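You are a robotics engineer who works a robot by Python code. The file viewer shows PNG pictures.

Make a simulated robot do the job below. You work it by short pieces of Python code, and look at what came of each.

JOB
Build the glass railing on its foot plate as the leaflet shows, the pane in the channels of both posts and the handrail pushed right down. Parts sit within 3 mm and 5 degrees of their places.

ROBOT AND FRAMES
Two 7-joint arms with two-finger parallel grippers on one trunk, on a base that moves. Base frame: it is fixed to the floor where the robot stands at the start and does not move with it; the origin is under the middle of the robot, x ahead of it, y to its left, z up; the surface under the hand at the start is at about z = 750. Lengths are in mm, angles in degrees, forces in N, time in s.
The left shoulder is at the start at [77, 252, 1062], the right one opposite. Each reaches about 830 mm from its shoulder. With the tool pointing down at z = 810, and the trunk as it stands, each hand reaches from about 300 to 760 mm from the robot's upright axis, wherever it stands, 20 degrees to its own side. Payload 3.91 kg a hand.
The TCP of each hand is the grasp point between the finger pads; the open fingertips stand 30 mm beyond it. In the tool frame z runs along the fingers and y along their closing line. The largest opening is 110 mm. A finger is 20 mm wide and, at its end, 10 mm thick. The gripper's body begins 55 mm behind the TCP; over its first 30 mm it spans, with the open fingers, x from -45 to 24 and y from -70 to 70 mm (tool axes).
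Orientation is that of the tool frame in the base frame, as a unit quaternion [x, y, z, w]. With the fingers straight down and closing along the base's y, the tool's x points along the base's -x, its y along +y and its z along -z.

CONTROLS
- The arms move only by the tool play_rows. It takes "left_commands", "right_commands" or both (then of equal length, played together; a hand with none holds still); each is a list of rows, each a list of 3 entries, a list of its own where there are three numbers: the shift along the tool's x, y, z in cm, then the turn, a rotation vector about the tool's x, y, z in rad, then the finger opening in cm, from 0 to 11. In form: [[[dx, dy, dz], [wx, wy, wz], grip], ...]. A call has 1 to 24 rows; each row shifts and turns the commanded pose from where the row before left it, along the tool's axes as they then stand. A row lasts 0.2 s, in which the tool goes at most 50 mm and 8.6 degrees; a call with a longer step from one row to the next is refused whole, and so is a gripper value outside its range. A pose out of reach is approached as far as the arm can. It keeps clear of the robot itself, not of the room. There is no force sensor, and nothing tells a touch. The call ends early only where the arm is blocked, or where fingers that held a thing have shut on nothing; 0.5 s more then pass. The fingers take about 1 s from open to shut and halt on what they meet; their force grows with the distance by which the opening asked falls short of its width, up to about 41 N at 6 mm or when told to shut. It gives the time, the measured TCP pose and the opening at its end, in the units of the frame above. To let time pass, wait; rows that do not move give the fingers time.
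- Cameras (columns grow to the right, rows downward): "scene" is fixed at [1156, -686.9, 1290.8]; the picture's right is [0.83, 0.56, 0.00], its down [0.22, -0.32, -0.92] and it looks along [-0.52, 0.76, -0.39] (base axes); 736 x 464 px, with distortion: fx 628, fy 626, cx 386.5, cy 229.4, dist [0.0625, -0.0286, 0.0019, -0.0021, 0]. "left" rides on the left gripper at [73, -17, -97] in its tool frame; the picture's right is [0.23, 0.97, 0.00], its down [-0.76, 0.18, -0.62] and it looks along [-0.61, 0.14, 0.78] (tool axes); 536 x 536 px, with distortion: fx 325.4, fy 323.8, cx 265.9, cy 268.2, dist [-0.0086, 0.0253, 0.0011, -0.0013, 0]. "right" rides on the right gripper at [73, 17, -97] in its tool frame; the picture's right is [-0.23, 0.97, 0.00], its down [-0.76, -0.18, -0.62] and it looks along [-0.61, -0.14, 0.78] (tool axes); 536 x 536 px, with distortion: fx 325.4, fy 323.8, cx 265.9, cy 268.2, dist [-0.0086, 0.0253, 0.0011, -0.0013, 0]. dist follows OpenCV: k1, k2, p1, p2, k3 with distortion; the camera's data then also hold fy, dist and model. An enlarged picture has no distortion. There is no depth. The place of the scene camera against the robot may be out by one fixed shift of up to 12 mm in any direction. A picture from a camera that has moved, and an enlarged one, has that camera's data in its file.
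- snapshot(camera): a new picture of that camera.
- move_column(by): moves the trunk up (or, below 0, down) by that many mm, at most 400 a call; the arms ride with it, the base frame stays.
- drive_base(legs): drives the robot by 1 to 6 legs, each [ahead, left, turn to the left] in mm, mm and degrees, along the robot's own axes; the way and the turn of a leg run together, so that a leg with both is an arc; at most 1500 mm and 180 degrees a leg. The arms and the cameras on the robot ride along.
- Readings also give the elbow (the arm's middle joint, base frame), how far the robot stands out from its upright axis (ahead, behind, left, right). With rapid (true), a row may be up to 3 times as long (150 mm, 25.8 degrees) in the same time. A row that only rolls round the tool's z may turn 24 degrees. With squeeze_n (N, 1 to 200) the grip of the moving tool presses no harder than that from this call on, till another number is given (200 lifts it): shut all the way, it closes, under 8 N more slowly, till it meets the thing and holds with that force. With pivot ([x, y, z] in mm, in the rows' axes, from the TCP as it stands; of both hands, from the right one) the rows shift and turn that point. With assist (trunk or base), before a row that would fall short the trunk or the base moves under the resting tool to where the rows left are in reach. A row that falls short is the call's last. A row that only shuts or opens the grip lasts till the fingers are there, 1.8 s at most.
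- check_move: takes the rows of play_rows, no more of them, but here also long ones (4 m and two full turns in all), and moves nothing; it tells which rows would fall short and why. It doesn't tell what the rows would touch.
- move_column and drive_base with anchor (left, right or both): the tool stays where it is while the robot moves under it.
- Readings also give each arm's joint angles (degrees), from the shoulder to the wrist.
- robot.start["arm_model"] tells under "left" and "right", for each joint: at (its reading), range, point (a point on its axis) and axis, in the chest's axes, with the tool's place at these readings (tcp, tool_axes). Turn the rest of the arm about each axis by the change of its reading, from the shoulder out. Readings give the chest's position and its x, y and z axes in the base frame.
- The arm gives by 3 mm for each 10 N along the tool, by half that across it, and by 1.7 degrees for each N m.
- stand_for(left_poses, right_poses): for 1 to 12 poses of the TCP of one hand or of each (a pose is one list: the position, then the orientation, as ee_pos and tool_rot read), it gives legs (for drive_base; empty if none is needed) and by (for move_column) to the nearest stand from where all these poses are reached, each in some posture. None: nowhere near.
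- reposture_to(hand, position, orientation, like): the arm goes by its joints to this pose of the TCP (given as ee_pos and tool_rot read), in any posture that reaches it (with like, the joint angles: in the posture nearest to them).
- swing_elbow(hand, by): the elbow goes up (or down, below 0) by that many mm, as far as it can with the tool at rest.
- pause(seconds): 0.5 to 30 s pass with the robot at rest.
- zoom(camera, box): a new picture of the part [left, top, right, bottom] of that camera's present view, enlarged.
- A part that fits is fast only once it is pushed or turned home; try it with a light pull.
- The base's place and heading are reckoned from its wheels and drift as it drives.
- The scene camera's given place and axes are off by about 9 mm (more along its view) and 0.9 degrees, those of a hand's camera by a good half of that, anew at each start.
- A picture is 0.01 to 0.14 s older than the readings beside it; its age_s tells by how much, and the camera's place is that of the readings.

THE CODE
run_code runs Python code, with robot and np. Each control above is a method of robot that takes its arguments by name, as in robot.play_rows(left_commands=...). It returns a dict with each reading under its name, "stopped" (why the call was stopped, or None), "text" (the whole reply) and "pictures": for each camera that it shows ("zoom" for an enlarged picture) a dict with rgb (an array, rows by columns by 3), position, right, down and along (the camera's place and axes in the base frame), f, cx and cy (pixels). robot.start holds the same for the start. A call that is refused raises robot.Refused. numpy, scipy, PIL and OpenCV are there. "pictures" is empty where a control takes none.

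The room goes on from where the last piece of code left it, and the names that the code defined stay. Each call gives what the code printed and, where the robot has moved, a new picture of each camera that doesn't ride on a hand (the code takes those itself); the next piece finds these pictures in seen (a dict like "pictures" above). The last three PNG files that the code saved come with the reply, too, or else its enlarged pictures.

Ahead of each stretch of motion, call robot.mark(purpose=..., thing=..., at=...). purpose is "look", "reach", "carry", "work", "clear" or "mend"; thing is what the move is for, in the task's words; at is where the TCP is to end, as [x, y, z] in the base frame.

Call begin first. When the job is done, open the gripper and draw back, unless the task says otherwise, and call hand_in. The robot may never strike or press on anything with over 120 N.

Request:
begin()

```text
The code runs in /workdir/runs/start0.
t: 0.0
left_ee_pos: [512.4, 127.7, 1000.0]
left_tool_rot: [-0.001, 1.0, 0.0, 0.0]
left_finger_gap: 110.0
left_joint angles: [119.5, 26.6, -63.7, 96.4, 90.3, -115.2, 69.3]
left_elbow: [385.7, 374.8, 1060.2]
right_ee_pos: [323.1, -169.6, 1050.1]
right_tool_rot: [0.0, 1.0, 0.001, 0.0]
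right_finger_gap: 110.3
right_joint angles: [125.6, 38.9, -54.0, 132.3, -60.3, 115.2, -78.9]
right_elbow: [351.1, -441.8, 1090.9]
trunk travel left (down, up): [-324.0, 190.0]
robot x, y, heading: [-3.0, -1.5, 0.2]
stands out: [561.0, 312.0, 453.0, 519.0]
chest position: [60.4, 1.5, 1072.6]
chest axes: [[0.8454, 0.0, -0.5341], [0.0, 1.0, 0.0], [0.5341, 0.0, 0.8454]]
at 0 s; pictures: scene
```

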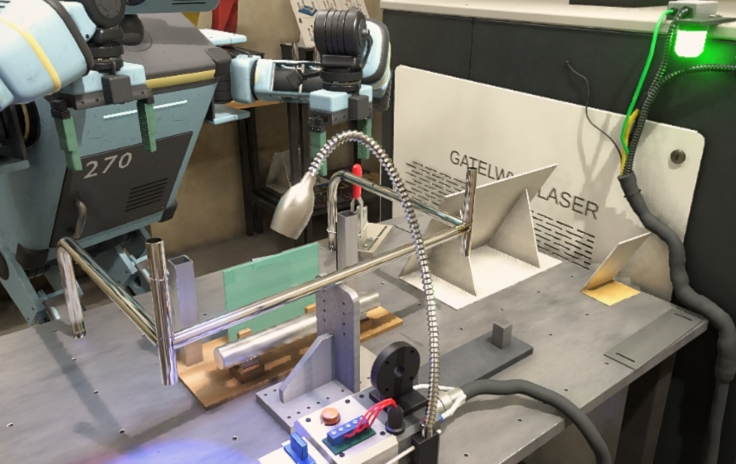

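```python
from PIL import Image
import cv2, json
print(robot.start.keys())
print(robot.start['text'])
print(robot.start['arm_model'])
P={}
for c in ['scene','left','right']:
    r=robot.snapshot(camera=c)
    p=r['pictures'][c]; P[c]=p
    print({k:v for k,v in p.items() if k!='rgb'})
    im=Image.fromarray(p['rgb']); im=im.resize((im.width*2,im.height*2),Image.LANCZOS); im.save(f'{c}0.png')
```

```text
dict_keys(['stopped', 'text', 't', 'left_ee_pos', 'left_tool_rot', 'left_finger_gap', 'left_joint angles', 'left_elbow', 'right_ee_pos', 'right_tool_rot', 'right_finger_gap', 'right_joint angles', 'right_elbow', 'trunk travel left (down, up)', 'robot x, y, heading', 'stands out', 'chest position', 'chest axes', 'pictures', 'arm_model'])
t: 0.0
left_ee_pos: [512.4, 127.7, 1000.0]
left_tool_rot: [-0.001, 1.0, 0.0, 0.0]
left_finger_gap: 110.0
left_joint angles: [119.5, 26.6, -63.7, 96.4, 90.3, -115.2, 69.3]
left_elbow: [385.7, 374.8, 1060.2]
right_ee_pos: [323.1, -169.6, 1050.1]
right_tool_rot: [0.0, 1.0, 0.001, 0.0]
right_finger_gap: 110.3
right_joint angles: [125.6, 38.9, -54.0, 132.3, -60.3, 115.2, -78.9]
right_elbow: [351.1, -441.8, 1090.9]
trunk travel left (down, up): [-324.0, 190.0]
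robot x, y, heading: [-3.0, -1.5, 0.2]
stands out: [561.0, 312.0, 453.0, 519.0]
chest position: [60.4, 1.5, 1072.6]
chest axes: [[0.8454, 0.0, -0.5341], [0.0, 1.0, 0.0], [0.5341, 0.0, 0.8454]]
{'left': {'at': [119.52, 26.61, -63.72, 96.36, 90.28, -115.17, 69.32], 'range': [[-66.0, 170.0], [-23.0, 147.0], [-147.0, 147.0], [2.0, 144.0], [-164.0, 164.0], [-115.0, 115.0], [-172.0, 172.0]], 'point': [[20.0, 182.0, 0.0], [20.0, 252.0, 0.0], [97.7, 296.7, 44.0], [282.9, 377.0, 164.1], [310.9, 304.5, 231.3], [320.1, 127.7, 342.2], [349.5, 127.7, 295.7]], 'axis': [[0.0, -1.0, 0.0], [-0.4927, 0.0, 0.8702], [-0.778, -0.448, -0.4405], [0.6144, -0.3958, -0.6825], [-0.0444, 0.8463, -0.5308], [-0.7908, -0.3545, -0.499], [-0.5336, -0.0001, 0.8457]], 'slides': [False, False, False, False, False, False, False], 'tcp': [421.5, 127.8, 181.5], 'tool_axes': [[-0.8457, -0.0015, -0.5336], [-0.0013, 1.0, -0.0007], [0.5336, 0.0001, -0.8457]]}, 'right': {'at': [125.59, 38.89, -53.98, 132.34, -60.32, 115.16, -78.92], 'range': [[-66.0, 170.0], [-23.0, 147.0], [-147.0, 147.0], [2.0, 144.0], [-164.0, 164.0], [-115.0, 115.0], [-172.0, 172.0]], 'point': [[20.0, -182.0, 0.0], [20.0, -252.0, 0.0], [83.2, -314.7, 45.2], [232.8, -442.0, 174.0], [211.5, -355.9, 225.9], [133.3, -170.4, 281.6], [162.7, -170.4, 235.1]], 'axis': [[0.0, -1.0, 0.0], [0.582, 0.0, -0.8132], [0.633, -0.6278, 0.4531], [-0.7709, -0.4577, 0.4429], [-0.3741, 0.8882, 0.2667], [-0.8295, -0.1919, -0.5244], [0.5343, 0.0002, -0.8453]], 'slides': [False, False, False, False, False, False, False], 'tcp': [234.8, -170.3, 121.0], 'tool_axes': [[-0.8453, 0.0002, -0.5343], [0.0001, 1.0, 0.0003], [0.5343, 0.0002, -0.8453]]}}
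{'position': array([1156. , -686.9, 1290.8]), 'right': array([0.8265, 0.5629, 0.    ]), 'down': array([ 0.2202, -0.3233, -0.9203]), 'along': array([-0.518 ,  0.7607, -0.3912]), 'f': 628.0, 'cx': 386.5, 'cy': 229.4, 'fy': 626.0, 'dist': array([ 0.0625, -0.0286,  0.0019, -0.0021,  0.    ]), 'model': 'radial', 'age_s': 0.019}
{'position': array([ 440.6,  110.2, 1099.2]), 'right': array([-2.287e-01,  9.735e-01,  9.000e-04]), 'down': array([0.7621, 0.1784, 0.6225]), 'along': array([ 0.6058,  0.1431, -0.7827]), 'f': 325.4, 'cx': 265.9, 'cy': 268.2, 'fy': 323.8, 'dist': array([-0.0086,  0.0253,  0.0011, -0.0013,  0.    ]), 'model': 'radial', 'age_s': 0.026}
{'position': array([ 250.2, -152.5, 1147.3]), 'right': array([0.2276, 0.9738, 0.001 ]), 'down': array([ 0.7615, -0.1787,  0.6231]), 'along': array([ 0.607 , -0.141 , -0.7821]), 'f': 325.4, 'cx': 265.9, 'cy': 268.2, 'fy': 323.8, 'dist': array([-0.0086,  0.0253,  0.0011, -0.0013,  0.    ]), 'model': 'radial', 'age_s': 0.022}
at 0 s; pictures: scene0.png, left0.png, right0.png
```

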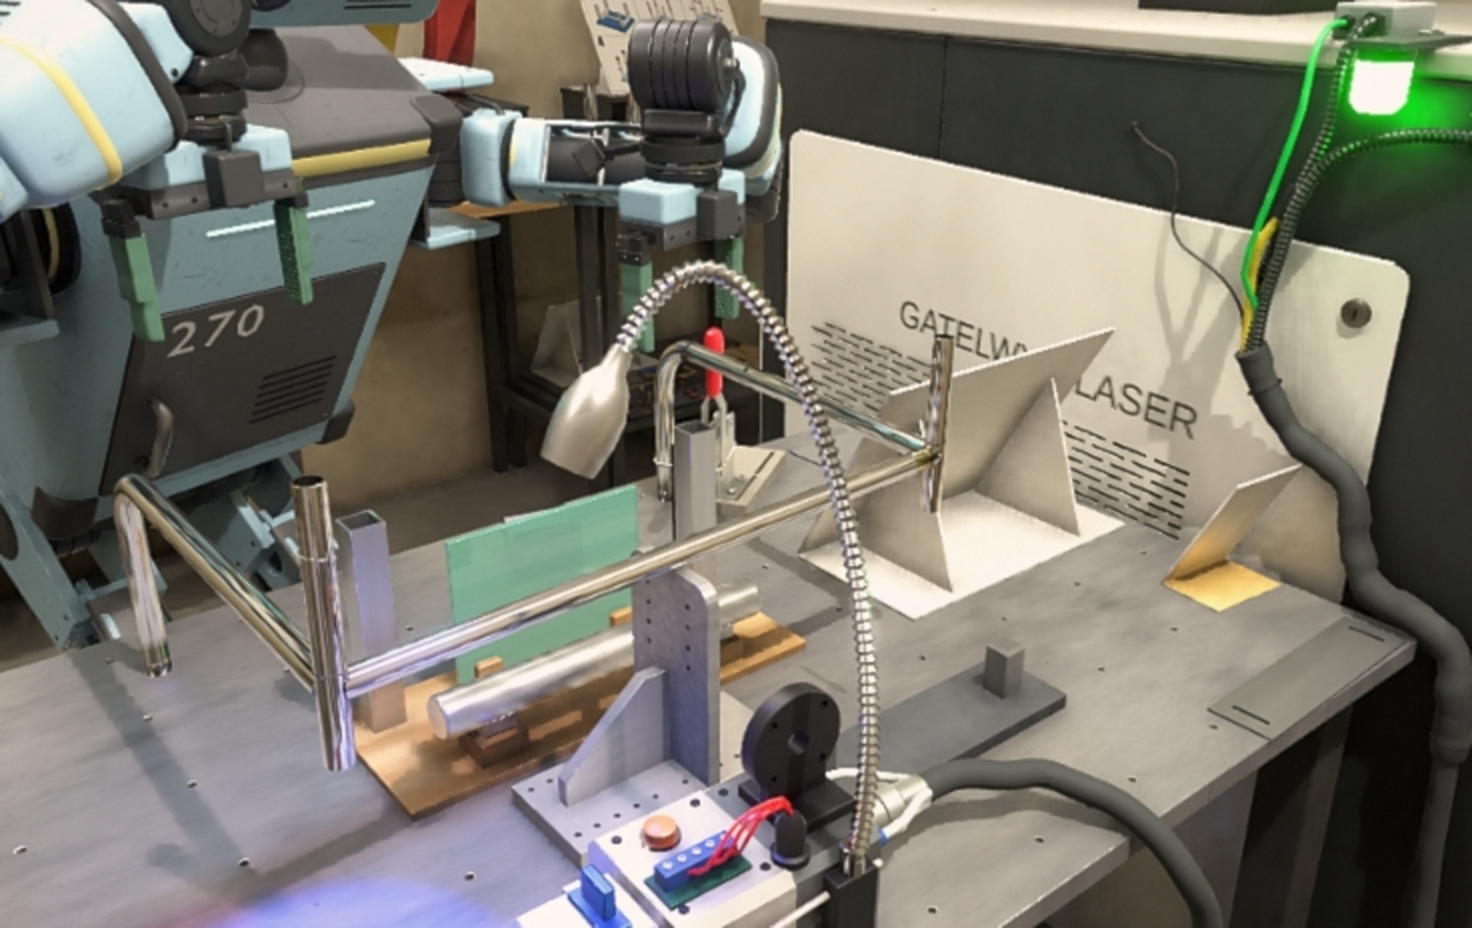

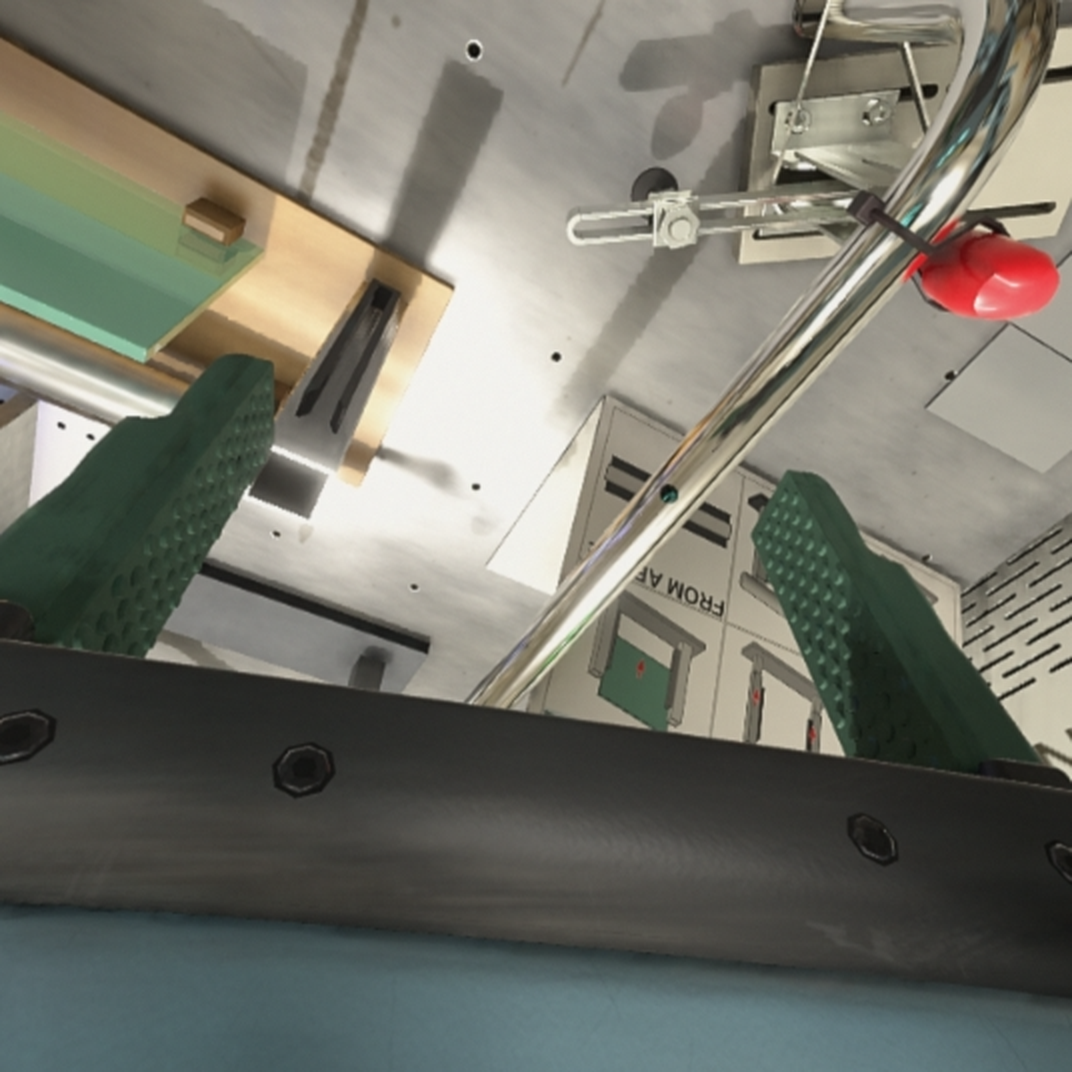

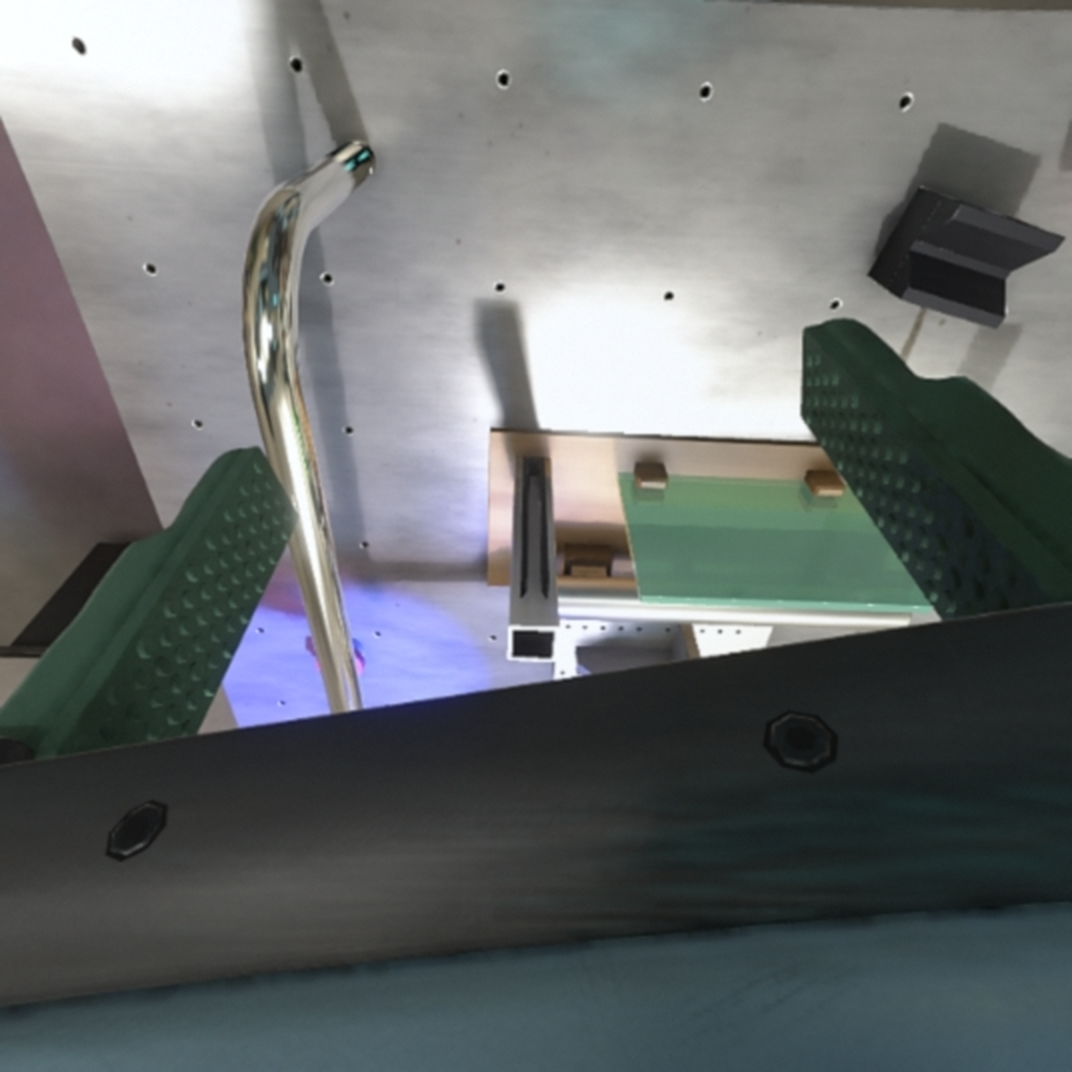

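```python
def Z(cam,box,name=None,rot=False,scale=1):
    r=robot.zoom(camera=cam,box=box); p=r['pictures']['zoom']
    im=Image.fromarray(p['rgb'])
    if rot: im=im.rotate(180)
    if scale!=1: im=im.resize((int(im.width*scale),int(im.height*scale)),Image.LANCZOS)
    if name: im.save(name+'.png')
    return p
a=Z('left',[250,170,500,420],'a',rot=True,scale=2)
print({k:v for k,v in a.items() if k!='rgb'},a['rgb'].shape)
b=Z('scene',[140,190,420,420],'b',scale=2)
c=Z('scene',[380,270,580,420],'c',scale=2)
print(b['rgb'].shape,c['rgb'].shape)
```

```text
{'position': array([ 440.6,  110.2, 1099.2]), 'right': array([-2.287e-01,  9.735e-01,  9.000e-04]), 'down': array([0.7621, 0.1784, 0.6225]), 'along': array([ 0.6058,  0.1431, -0.7827]), 'f': 693.8, 'cx': 35.2, 'cy': 210.9, 'age_s': 0.026} (536, 536, 3)
(461, 736, 3) (461, 736, 3)
at 0 s; pictures: a.png, b.png, c.png
```

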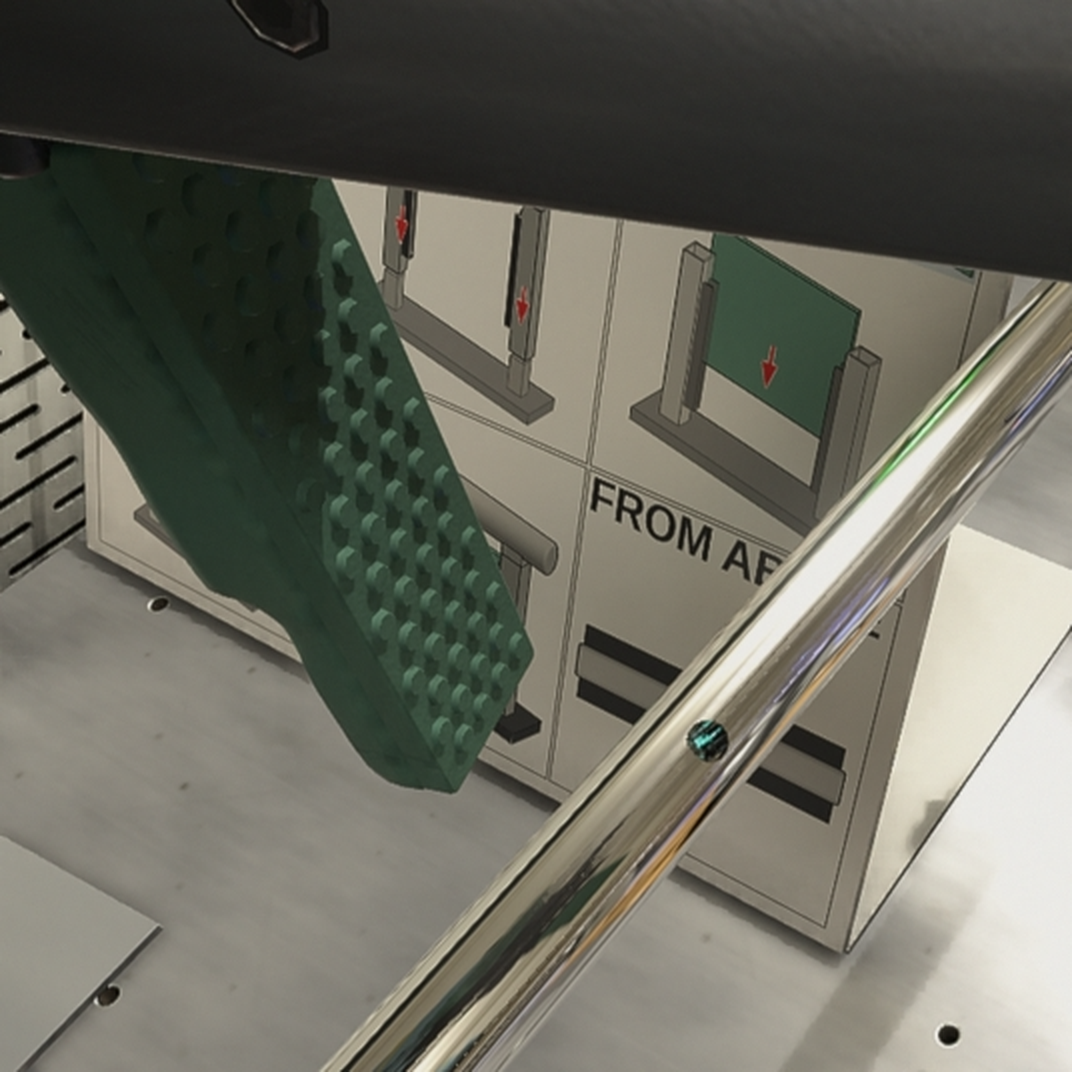

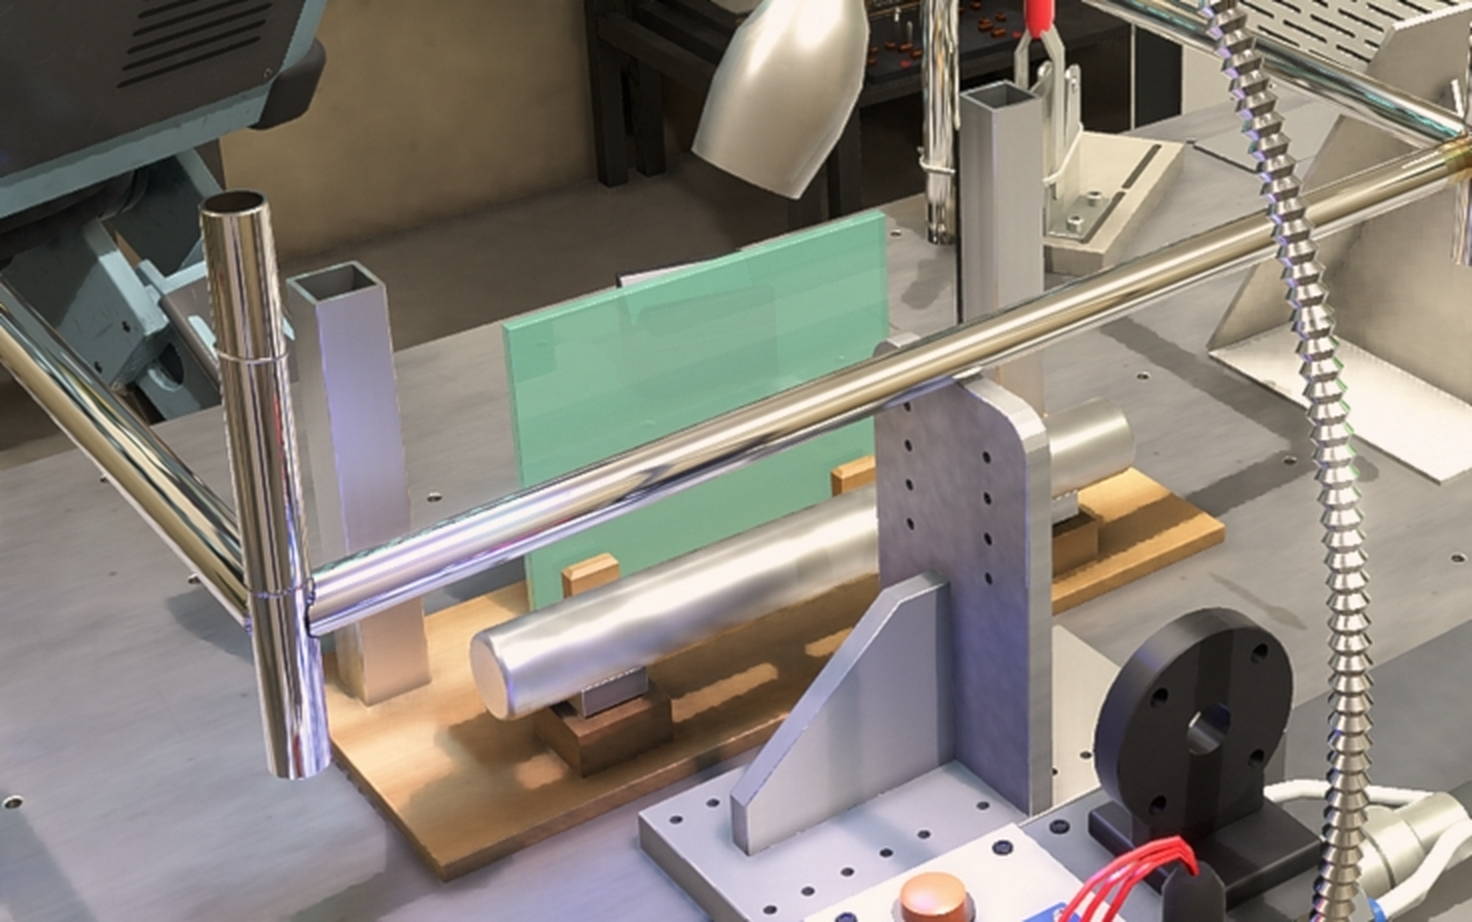

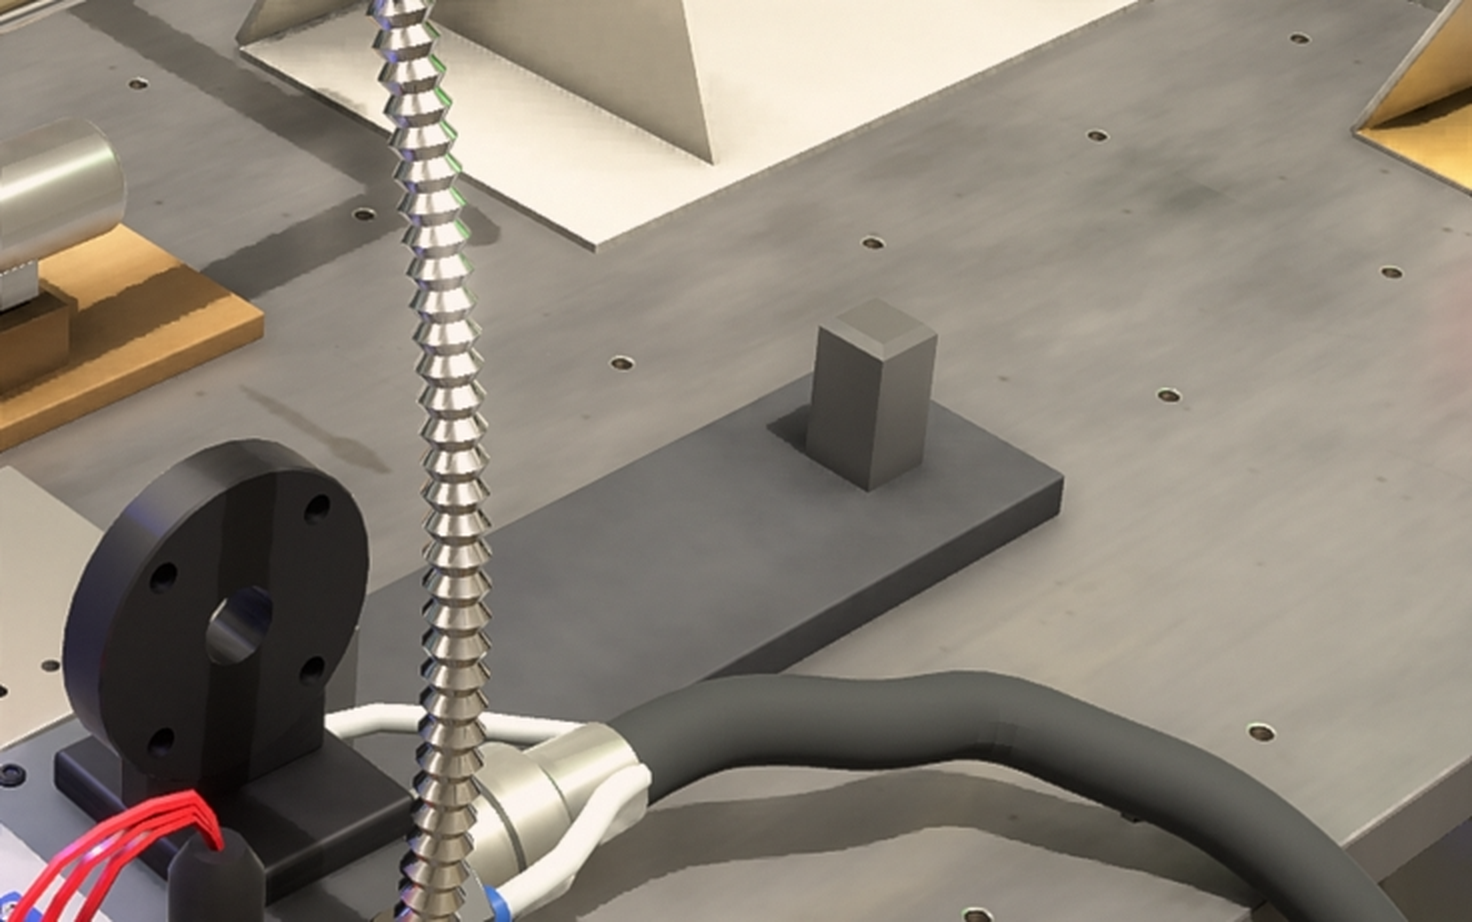

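```python
from scipy.spatial.transform import Rotation as R
from scipy.optimize import least_squares
np.set_printoptions(precision=2,suppress=True,linewidth=150)
def Kof(p): return np.array([[p['f'],0,p['cx']],[0,p.get('fy',p['f']),p['cy']],[0,0,1.]])
def Rof(p):
    M=np.array([p['right'],p['down'],p['along']],float).T
    U,_,Vt=np.linalg.svd(M); return U@Vt
def ray(p,u,v):
    d=p.get('dist',None)
    x=cv2.undistortPoints(np.array([[[u,v]]],float),Kof(p),np.array(d,float) if d is not None else None)[0,0]
    r=Rof(p)@np.array([x[0],x[1],1.]); return np.array(p['position'],float),r/np.linalg.norm(r)
def onz(p,u,v,z):
    o,r=ray(p,u,v); return o+r*(z-o[2])/r[2]
def proj(p,X):
    X=np.atleast_2d(np.array(X,float)); Xc=(X-p['position'])@Rof(p)
    d=p.get('dist',None)
    uv,_=cv2.projectPoints(Xc,np.zeros(3),np.zeros(3),Kof(p),np.array(d,float) if d is not None else None)
    return uv[:,0]
def tri(obs):
    A=np.zeros((3,3));b=np.zeros(3);rs=[]
    for p,u,v in obs:
        o,r=ray(p,u,v); M=np.eye(3)-np.outer(r,r);A+=M;b+=M@o;rs.append((o,M))
    X=np.linalg.solve(A,b); return X,[round(float(np.linalg.norm(M@(X-o))),1) for o,M in rs]
h=lambda u,v:((u+.5)/2-.5,(v+.5)/2-.5)
S,L0,R0=P['scene'],P['left'],P['right']
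print('tray corners scene', onz(b,*h(443,866),762),onz(b,*h(1223,522),762))
print('tray corners right',onz(R0,*h(490,429),762),onz(R0,*h(488,584),762))
print('tray corners left',onz(L0,*h(453,287),762),onz(L0,*h(360,486),762))
print('post R top',tri([(b,*h(335,281)),(R0,*h(532,643))]))
print('post L top',tri([(b,*h(1000,96)),(L0,*h(289,483))]))
print('plate corners',onz(c,*h(1062,476),762),onz(c,*h(1060,514),750),onz(L0,*h(428,652),762),onz(L0,*h(430,640),750))
print('spigot base',onz(c,*h(869,490),762),onz(c,*h(806,451),762),onz(c,*h(922,464),762))
print('tube end right',tri([(S,*h(160,668)),(R0,*h(358,158))]))
print('tube end left',tri([(S,*h(668,498)),(L0,*h(805,15))]))
print('pane top R',tri([(b,*h(506,325)),(R0,*h(640,598))]))
print('pane top L',tri([(b,*h(883,211)),(L0,*h(146,356))]))
print('leaflet base',onz(S,*h(799,554),750),onz(L0,*h(606,396),750),onz(S,*h(916,618),750),onz(S,*h(1122,524),750))
print('fixture base',onz(b,*h(640,848),750),onz(b,*h(640,815),765))
a1=Z('right',[220,190,380,350],'a',rot=True,scale=2)
a2=Z('left',[80,120,260,300],'b',rot=True,scale=2)
a3=Z('scene',[230,280,500,464],'c',scale=2)
```

```text
tray corners scene [ 593.18 -271.02  762.  ] [686.04  48.93 762.  ]
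tray corners right [ 452.49 -228.39  762.  ] [ 588.4  -267.67  762.  ]
tray corners left [552.32  95.55 762.  ] [686.38  58.07 762.  ]
post R top (array([ 494.68, -209.43,  920.11]), [0.1, 0.1])
post L top (array([574.38,  57.82, 918.45]), [2.3, 2.3])
plate corners [888.66  92.91 762.  ] [888.54  94.76 750.  ] [830.71 119.67 762.  ] [830.22 119.67 750.  ]
spigot base [852.55  61.08 762.  ] [832.65  67.91 762.  ] [858.48  78.63 762.  ]
tube end right (array([ 284.91, -253.62,  754.14]), [0.6, 0.6])
tube end left (array([411.79, 218.52, 752.1 ]), [2.4, 2.4])
pane top R (array([ 510.3 , -151.74,  884.31]), [0.6, 0.6])
pane top L (array([558.23,   0.8 , 884.18]), [1.4, 1.4])
leaflet base [587.2  190.67 750.  ] [597.97 191.83 750.  ] [733.53 147.95 750.  ] [812.94 422.97 750.  ]
fixture base [ 627.52 -218.3   750.  ] [ 629.97 -219.07  765.  ]
at 0 s; pictures: a.png, b.png, c.png
```

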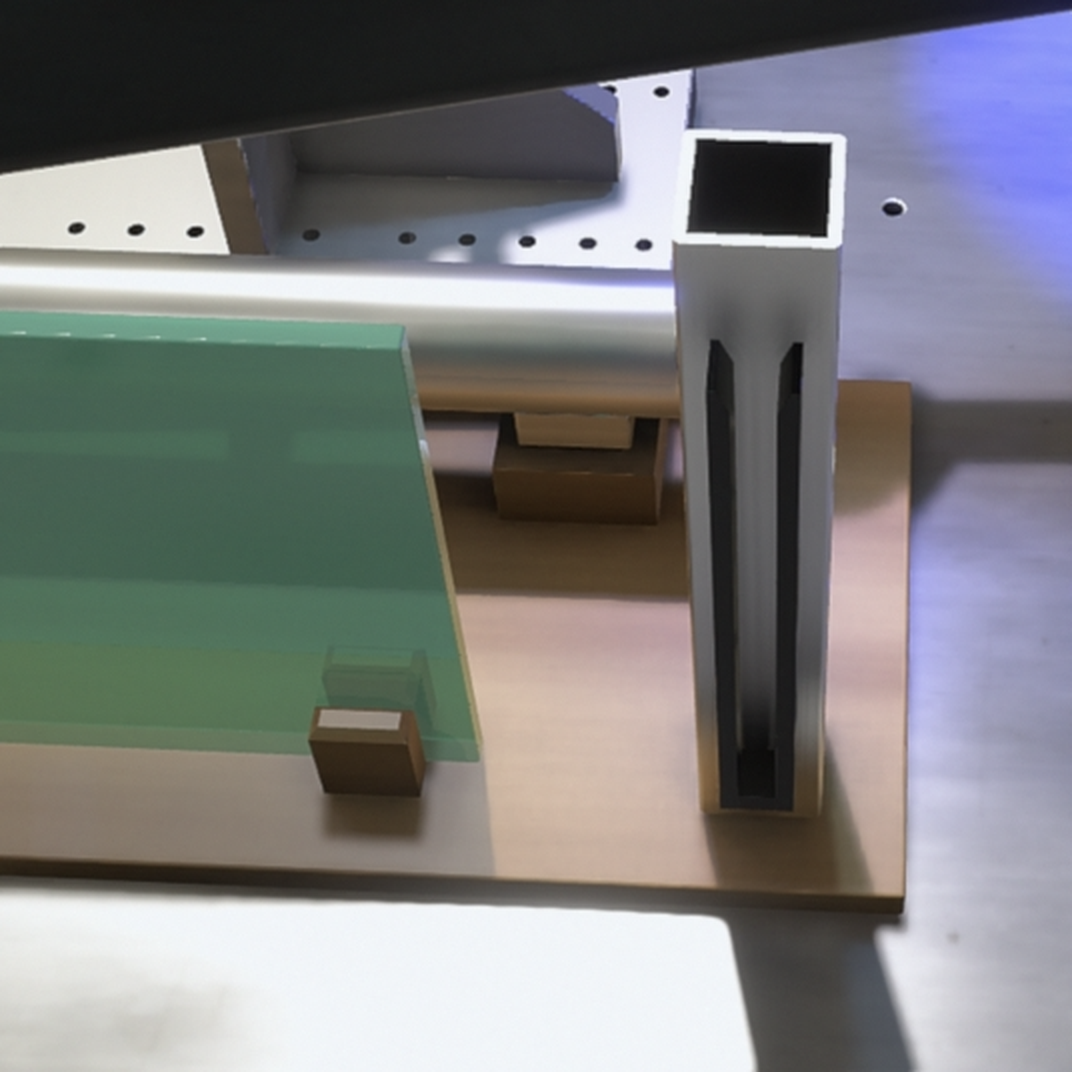

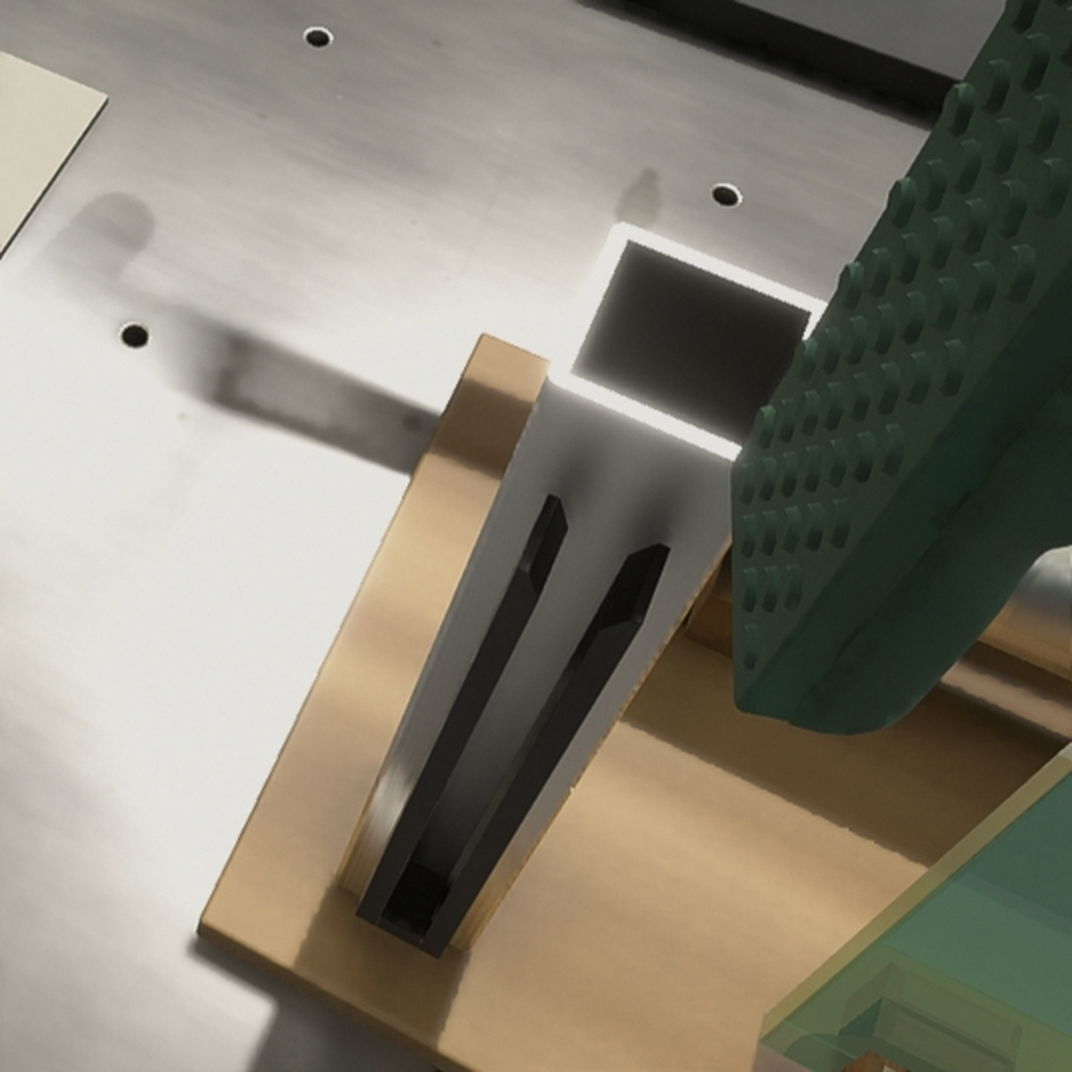

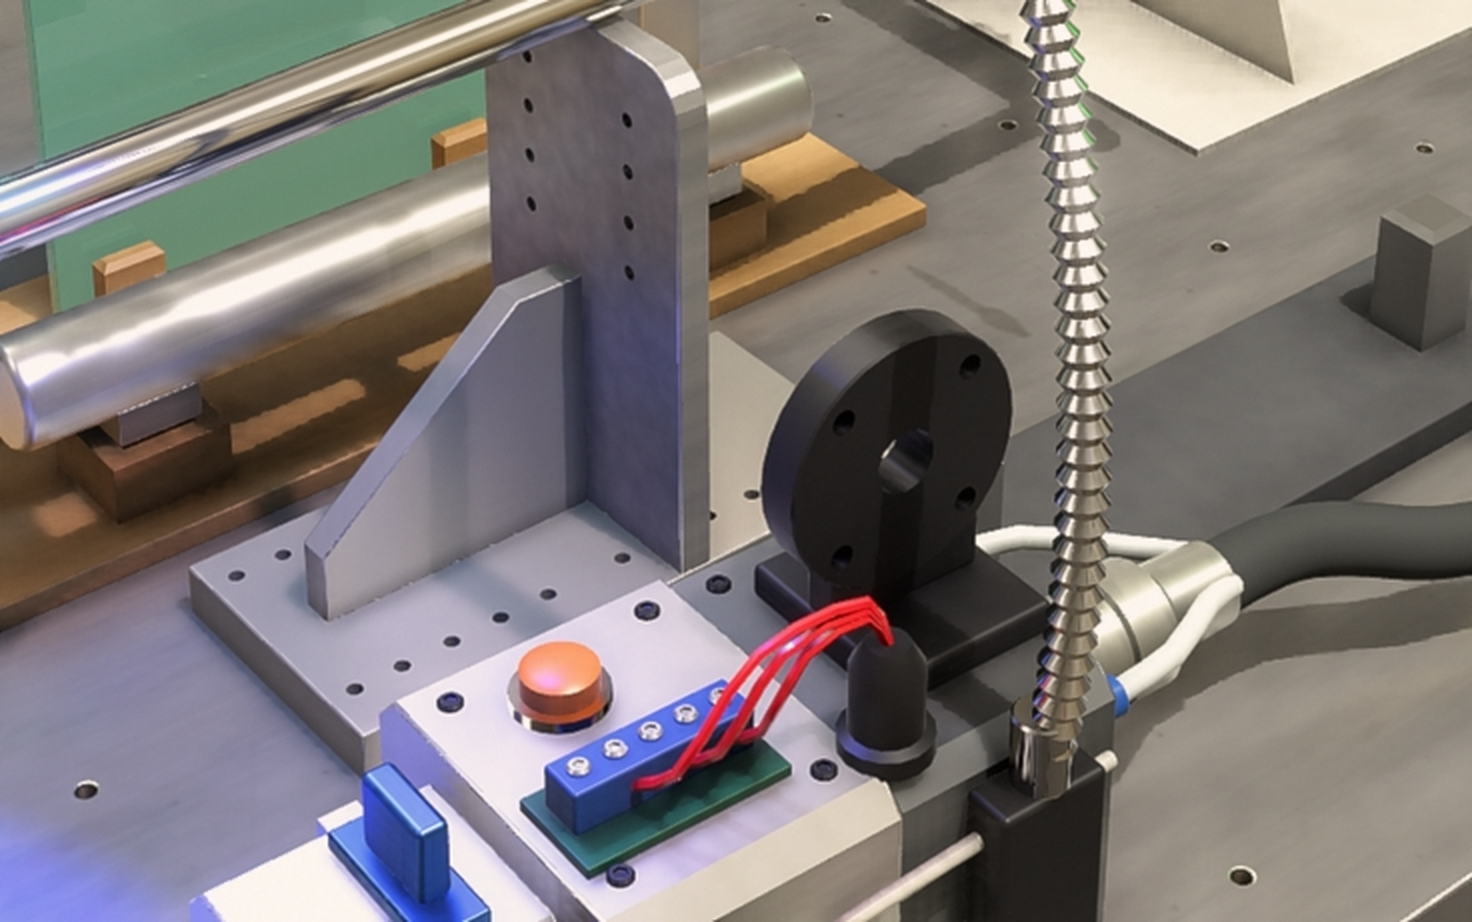

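```python
th=np.radians(-16.5); U=np.array([np.cos(th),np.sin(th),0]);V=np.array([-np.sin(th),np.cos(th),0]);ZZ=np.array([0,0,1.])
T=np.array([U,V,ZZ]).T
uv=lambda X:np.array(X)@T
xy=lambda q:T@np.array(q,float)
print('edge',[uv(onz(R0,*h(*q),750)) for q in [(700,1),(1068,10)]],[uv(onz(S,*h(*q),750)) for q in [(2,675),(440,541),(780,437)]])
print('far edge',[uv(onz(S,*h(*q),750)) for q in [(1415,640),(1130,835)]])
for n,X in dict(postR=[494.7,-209.4,920],postL=[574.4,57.8,918],spig=[845,73,762],paneR=[510.3,-151.7,884],paneL=[558.2,.8,884],fix=[628,-218,750],tubeR=[285,-254,754],tubeL=[412,218,752],leaf=[590,191,750],leaf2=[733,148,750],leaf3=[813,423,750]).items(): print(n,uv(X))
def Rt(yaw,tilt=0,roll=0):
    # tool down, closing along y turned by yaw; tilt: fingers swing forward
    return (R.from_euler('z',yaw,degrees=True)*R.from_euler('y',-tilt,degrees=True)*R.from_euler('x',roll,degrees=True)*R.from_quat([0,1,0,0]))
def pose(X,Rr): return [float(v) for v in X]+[float(v) for v in Rr.as_quat()]
for tilt in [0,15,30,45]:
  for nm,X in [('L',[845,73,960]),('M',[818,-18,960]),('R',[792,-109,960])]:
    for hand in ['left','right']:
        try:
            r=robot.stand_for(**{hand+'_poses':[pose(X,Rt(-16.5,tilt))]})
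            print(tilt,nm,hand,r['text'].replace('\n',' | '))
        except Exception as e: print(e)
a1=Z('scene',[250,110,450,270],'a',scale=2)
a2=Z('scene',[0,130,260,350],'b',scale=2)
```

```text
edge [array([272.02,   3.66, 750.  ]), array([269.23, 175.06, 750.  ])] [array([ 271.22, -254.58,  750.  ]), array([271.68, 103.86, 750.  ]), array([271.99, 521.97, 750.  ])]
far edge [array([940.15, 641.77, 750.  ]), array([941.52, 261.23, 750.  ])]
postR [533.8  -60.27 920.  ]
postL [534.33 218.56 918.  ]
spig [789.47 309.99 762.  ]
paneR [532.37  -0.52 884.  ]
paneL [534.99 159.3  884.  ]
fix [664.05 -30.66 750.  ]
tubeR [ 345.4 -162.6  754. ]
tubeL [333.12 326.04 752.  ]
leaf [511.46 350.7  750.  ]
leaf2 [660.78 350.09 750.  ]
leaf3 [659.38 636.49 750.  ]
0 L left legs: [[150.0, 0.0, 0.0], [0.0, 0.0, -30.0]] | by: 0.0
0 L right legs: [[225.0, 225.0, 0.0], [0.0, 0.0, 15.0]] | by: 100.0
0 M left legs: [[150.0, 0.0, 0.0], [0.0, 0.0, -30.0]] | by: 0.0
0 M right legs: [[150.0, 75.0, 0.0], [0.0, 0.0, 30.0]] | by: 0.0
0 R left legs: [[75.0, 0.0, 0.0], [0.0, 0.0, -60.0]] | by: 0.0
0 R right legs: [[150.0, 75.0, 0.0], [0.0, 0.0, 15.0]] | by: 0.0
15 L left legs: [[150.0, 0.0, 0.0], [0.0, 0.0, -30.0]] | by: 0.0
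15 L right legs: [[225.0, 225.0, 0.0]] | by: 0.0
15 M left legs: [[150.0, 0.0, 0.0], [0.0, 0.0, -30.0]] | by: 0.0
15 M right legs: [[150.0, 75.0, 0.0], [0.0, 0.0, 15.0]] | by: 0.0
15 R left legs: [[150.0, 0.0, 0.0], [0.0, 0.0, -30.0]] | by: 0.0
15 R right legs: [[150.0, 0.0, 0.0], [0.0, 0.0, 15.0]] | by: 0.0
30 L left legs: [[150.0, 0.0, 0.0], [0.0, 0.0, -15.0]] | by: 0.0
30 L right legs: [[150.0, 150.0, 0.0], [0.0, 0.0, 15.0]] | by: 0.0
30 M left legs: [[150.0, 0.0, 0.0], [0.0, 0.0, -15.0]] | by: 0.0
30 M right legs: [[150.0, 150.0, 0.0]] | by: 0.0
30 R left legs: [[150.0, 0.0, 0.0], [0.0, 0.0, -15.0]] | by: 0.0
30 R right legs: [[150.0, 0.0, 0.0]] | by: 0.0
45 L left legs: [[150.0, 0.0, 0.0]] | by: 0.0
45 L right legs: [[150.0, 225.0, 0.0]] | by: 0.0
45 M left legs: [[150.0, 0.0, 0.0]] | by: 0.0
45 M right legs: [[150.0, 75.0, 0.0]] | by: 0.0
45 R left legs: [[75.0, -75.0, 0.0], [0.0, 0.0, -15.0]] | by: 0.0
45 R right legs: [[150.0, 0.0, 0.0]] | by: 0.0
at 0 s; pictures: scene, a.png, b.png
```

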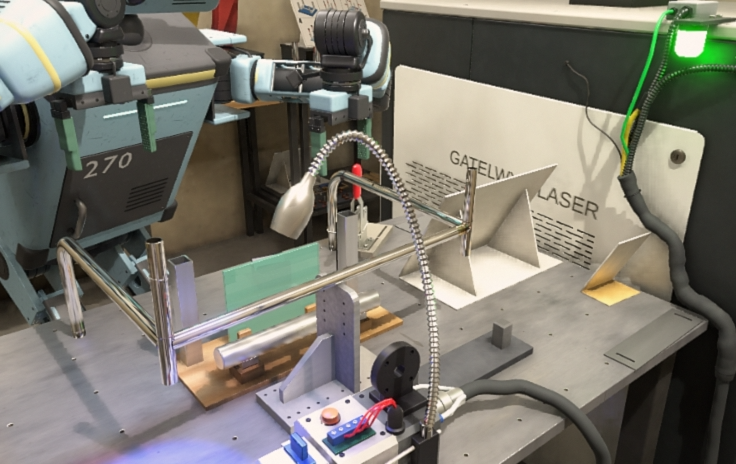

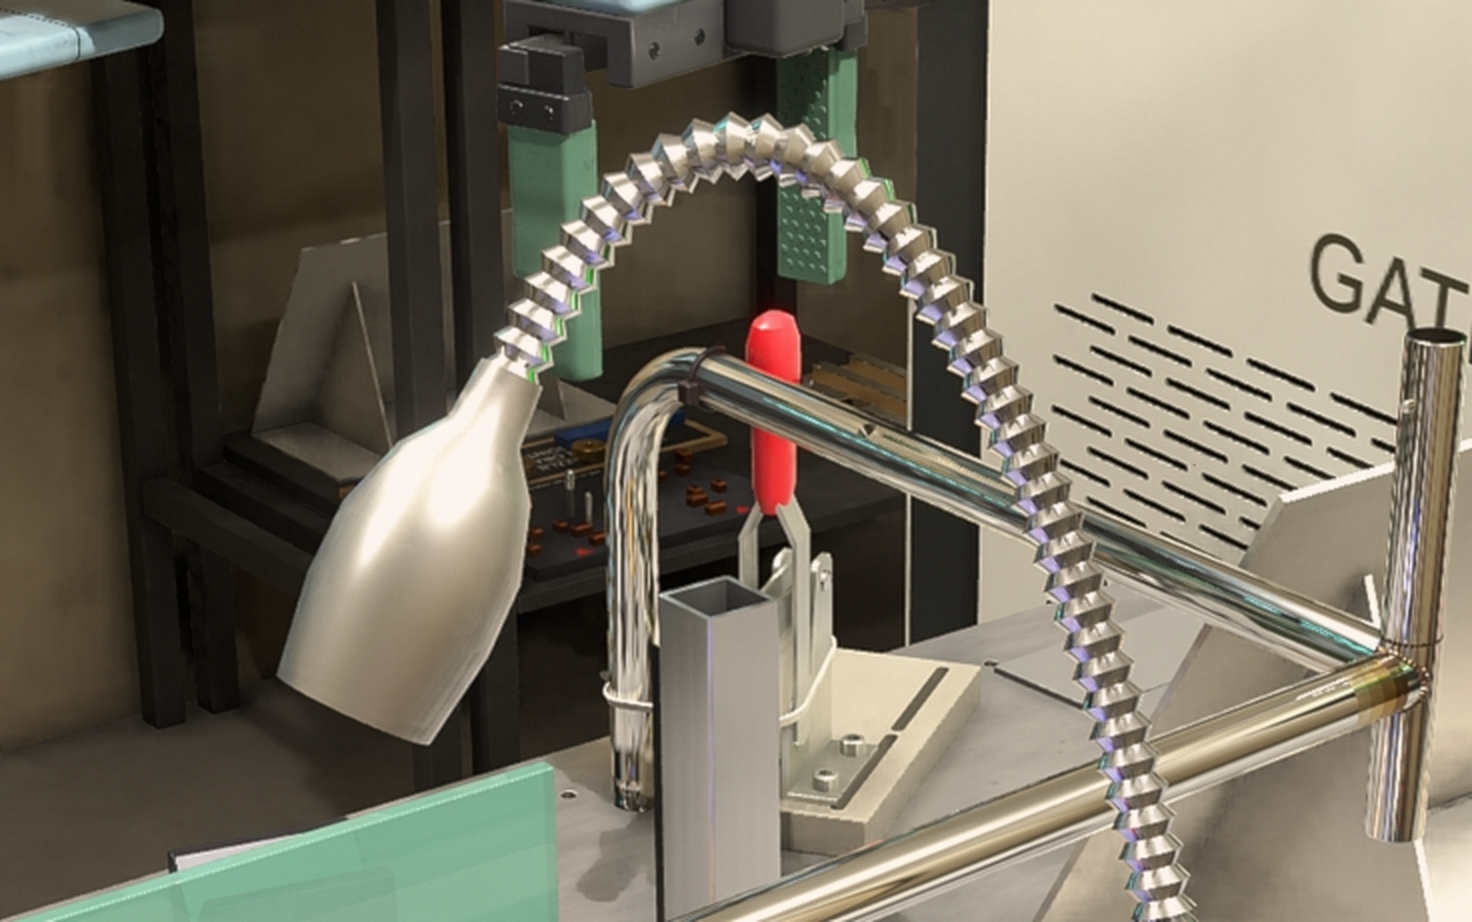

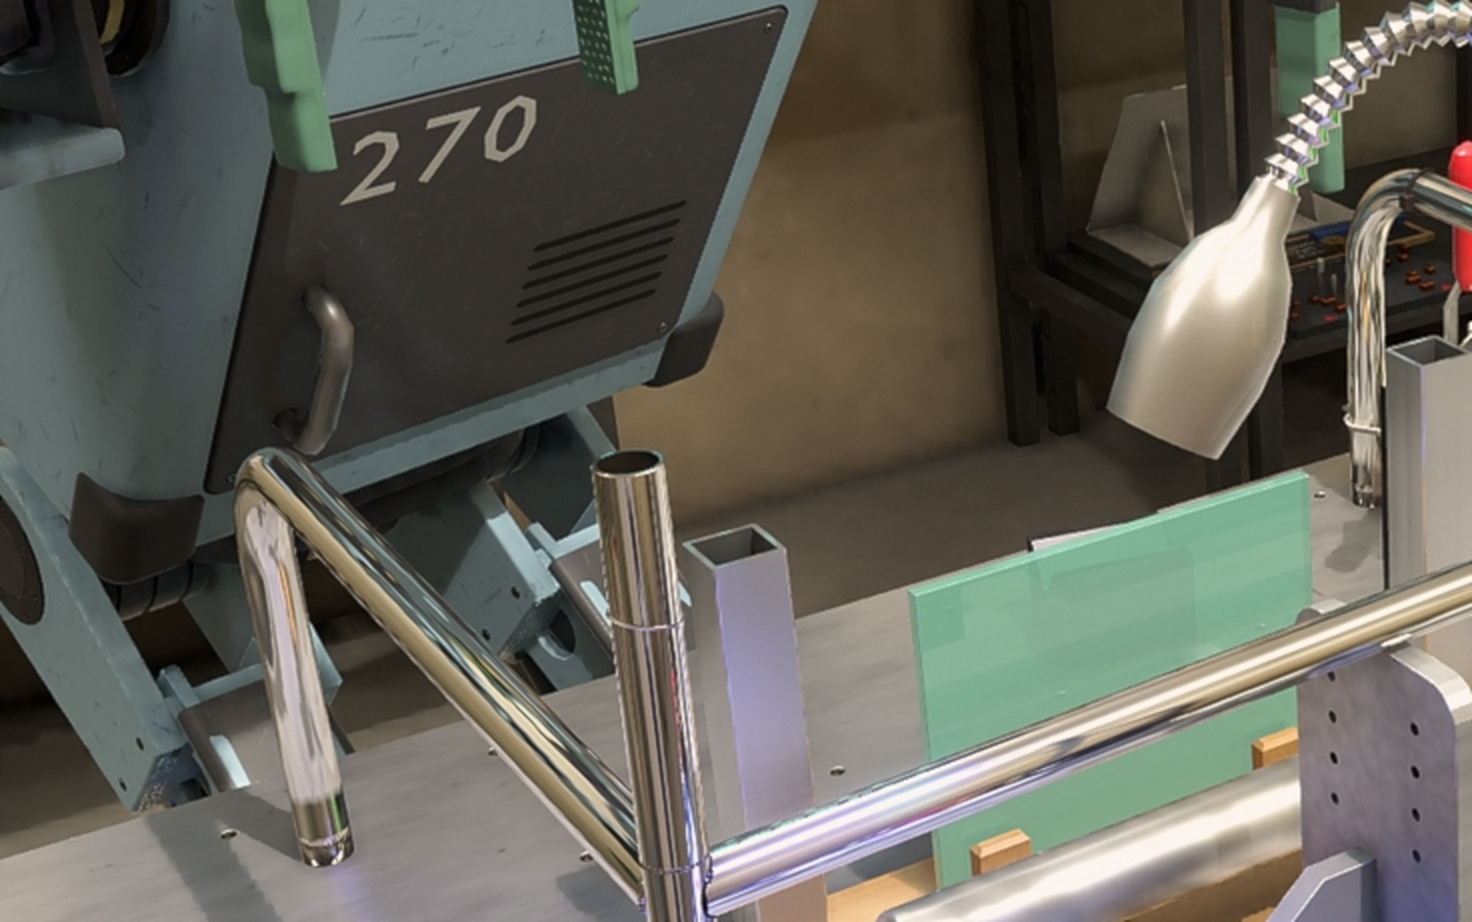

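```python
def sym(p,q1,q2):
    o,r1=ray(p,*q1);o,r2=ray(p,*q2)
    def f(t):
        A=o+r1*t[0];B=o+r2*t[1];return [A[0]-B[0],A[2]-B[2],A[1]+B[1]]
    s=least_squares(f,[1000,1000]);return o+r1*s.x[0],o+r2*s.x[1]
print('panel bottom',sym(a2,h(205,490),h(672,335)))
print('bumpers',sym(a2,h(130,583),h(700,375)))
def onv(p,u_,v_,val,ax=1):
    o,r=ray(p,u_,v_);o=uv(o);r=uv(r);return o+r*(val-o[ax])/r[ax]
print('hole in left tube',uv(tri([(a1,*h(866,430)),(L0,*h(668,493))])[0]),tri([(a1,*h(866,430)),(L0,*h(668,493))])[1])
print('tie',uv(tri([(a1,*h(688,392)),(L0,*h(866,208))])[0]))
print('red top',uv(tri([(a1,*h(774,314)),(L0,*h(1015,282))])[0]))
for vv in [325,335,345]:
    print(vv,'stub top',onv(a1,*h(1436,336),vv),'junction',onv(a1,*h(1408,672),vv),'bottom',onv(a1,*h(1395,835),vv))
for vv in [-165,-155,-145]:
    print(vv,'stubR top',onv(a2,*h(629,462),vv),'junction',onv(a2,*h(678,895),vv))
print('plate foot',uv(onz(a3,*h(683,570),765)),uv(onz(a3,*h(709,562),765)),uv(onz(a3,*h(190,567),765)),uv(onz(a3,*h(365,737),765)))
for t in [560,600,640,680,720]:
    print(t,[uv(ray(S,*q)[0]+t*ray(S,*q)[1]) for q in [(430,432),(432,300),(400,180),(355,135),(310,175),(283,232)]])
z1=Z('scene',[0,220,200,345],'a',scale=2)
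z2=Z('scene',[480,300,736,464],'b',scale=2)
z3=Z('scene',[430,150,560,270],'c',scale=2)
```

```text
panel bottom (array([  -4.39, -129.49,  780.73]), array([ -2.  , 129.47, 775.3 ]))
bumpers (array([ -28.17, -161.08,  738.87]), array([-26.71, 161.07, 735.74]))
hole in left tube [469.56 322.84 929.46] [3.3, 3.3]
tie [380.06 319.19 918.89]
red top [375.91 355.66 936.8 ]
325 stub top [ 699.32  325.   1013.21] junction [695.98 325.   919.2 ] bottom [694.47 325.   870.74]
335 stub top [ 690.1   335.   1008.98] junction [686.71 335.   913.53] bottom [685.18 335.   864.32]
345 stub top [ 680.88  345.   1004.74] junction [677.44 345.   907.86] bottom [675.88 345.   857.91]
-165 stubR top [ 776.32 -165.   1062.52] junction [ 762.64 -165.    947.02]
-155 stubR top [ 744.43 -155.   1048.71] junction [ 729.92 -155.    926.23]
-145 stubR top [ 712.54 -145.   1034.9 ] junction [ 697.2  -145.    905.43]
plate foot [748.11  69.02 765.  ] [749.76  76.34 765.  ] [664.97 -30.77 765.  ] [750.98 -29.71 765.  ]
560 [array([999.25, -34.37, 925.46]), array([ 952.24,    8.53, 1016.15]), array([ 899.93,   14.87, 1113.01]), array([ 866.53,   -9.1 , 1151.14]), array([ 851.57,  -48.08, 1118.39]), array([ 852.87,  -79.46, 1072.56])]
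600 [array([977.52, -13.23, 899.36]), array([927.15,  32.73, 996.54]), array([ 871.11,   39.52, 1100.31]), array([ 835.32,   13.85, 1141.16]), array([ 819.29,  -27.92, 1106.07]), array([ 820.68,  -61.55, 1056.97])]
640 [array([955.79,   7.9 , 873.27]), array([902.06,  56.93, 976.92]), array([ 842.28,   64.17, 1087.61]), array([ 804.11,   36.79, 1131.18]), array([ 787.01,   -7.76, 1093.76]), array([ 788.5 ,  -43.63, 1041.38])]
680 [array([934.06,  29.04, 847.17]), array([876.97,  81.13, 957.3 ]), array([ 813.46,   88.83, 1074.91]), array([ 772.9 ,   59.73, 1121.21]), array([ 754.73,   12.4 , 1081.44]), array([ 756.31,  -25.72, 1025.79])]
720 [array([912.33,  50.18, 821.07]), array([851.89, 105.33, 937.68]), array([ 784.63,  113.48, 1062.21]), array([ 741.69,   82.67, 1111.23]), array([ 722.45,   32.56, 1069.13]), array([ 724.12,   -7.8 , 1010.2 ])]
at 0 s; pictures: a.png, b.png, c.png
```

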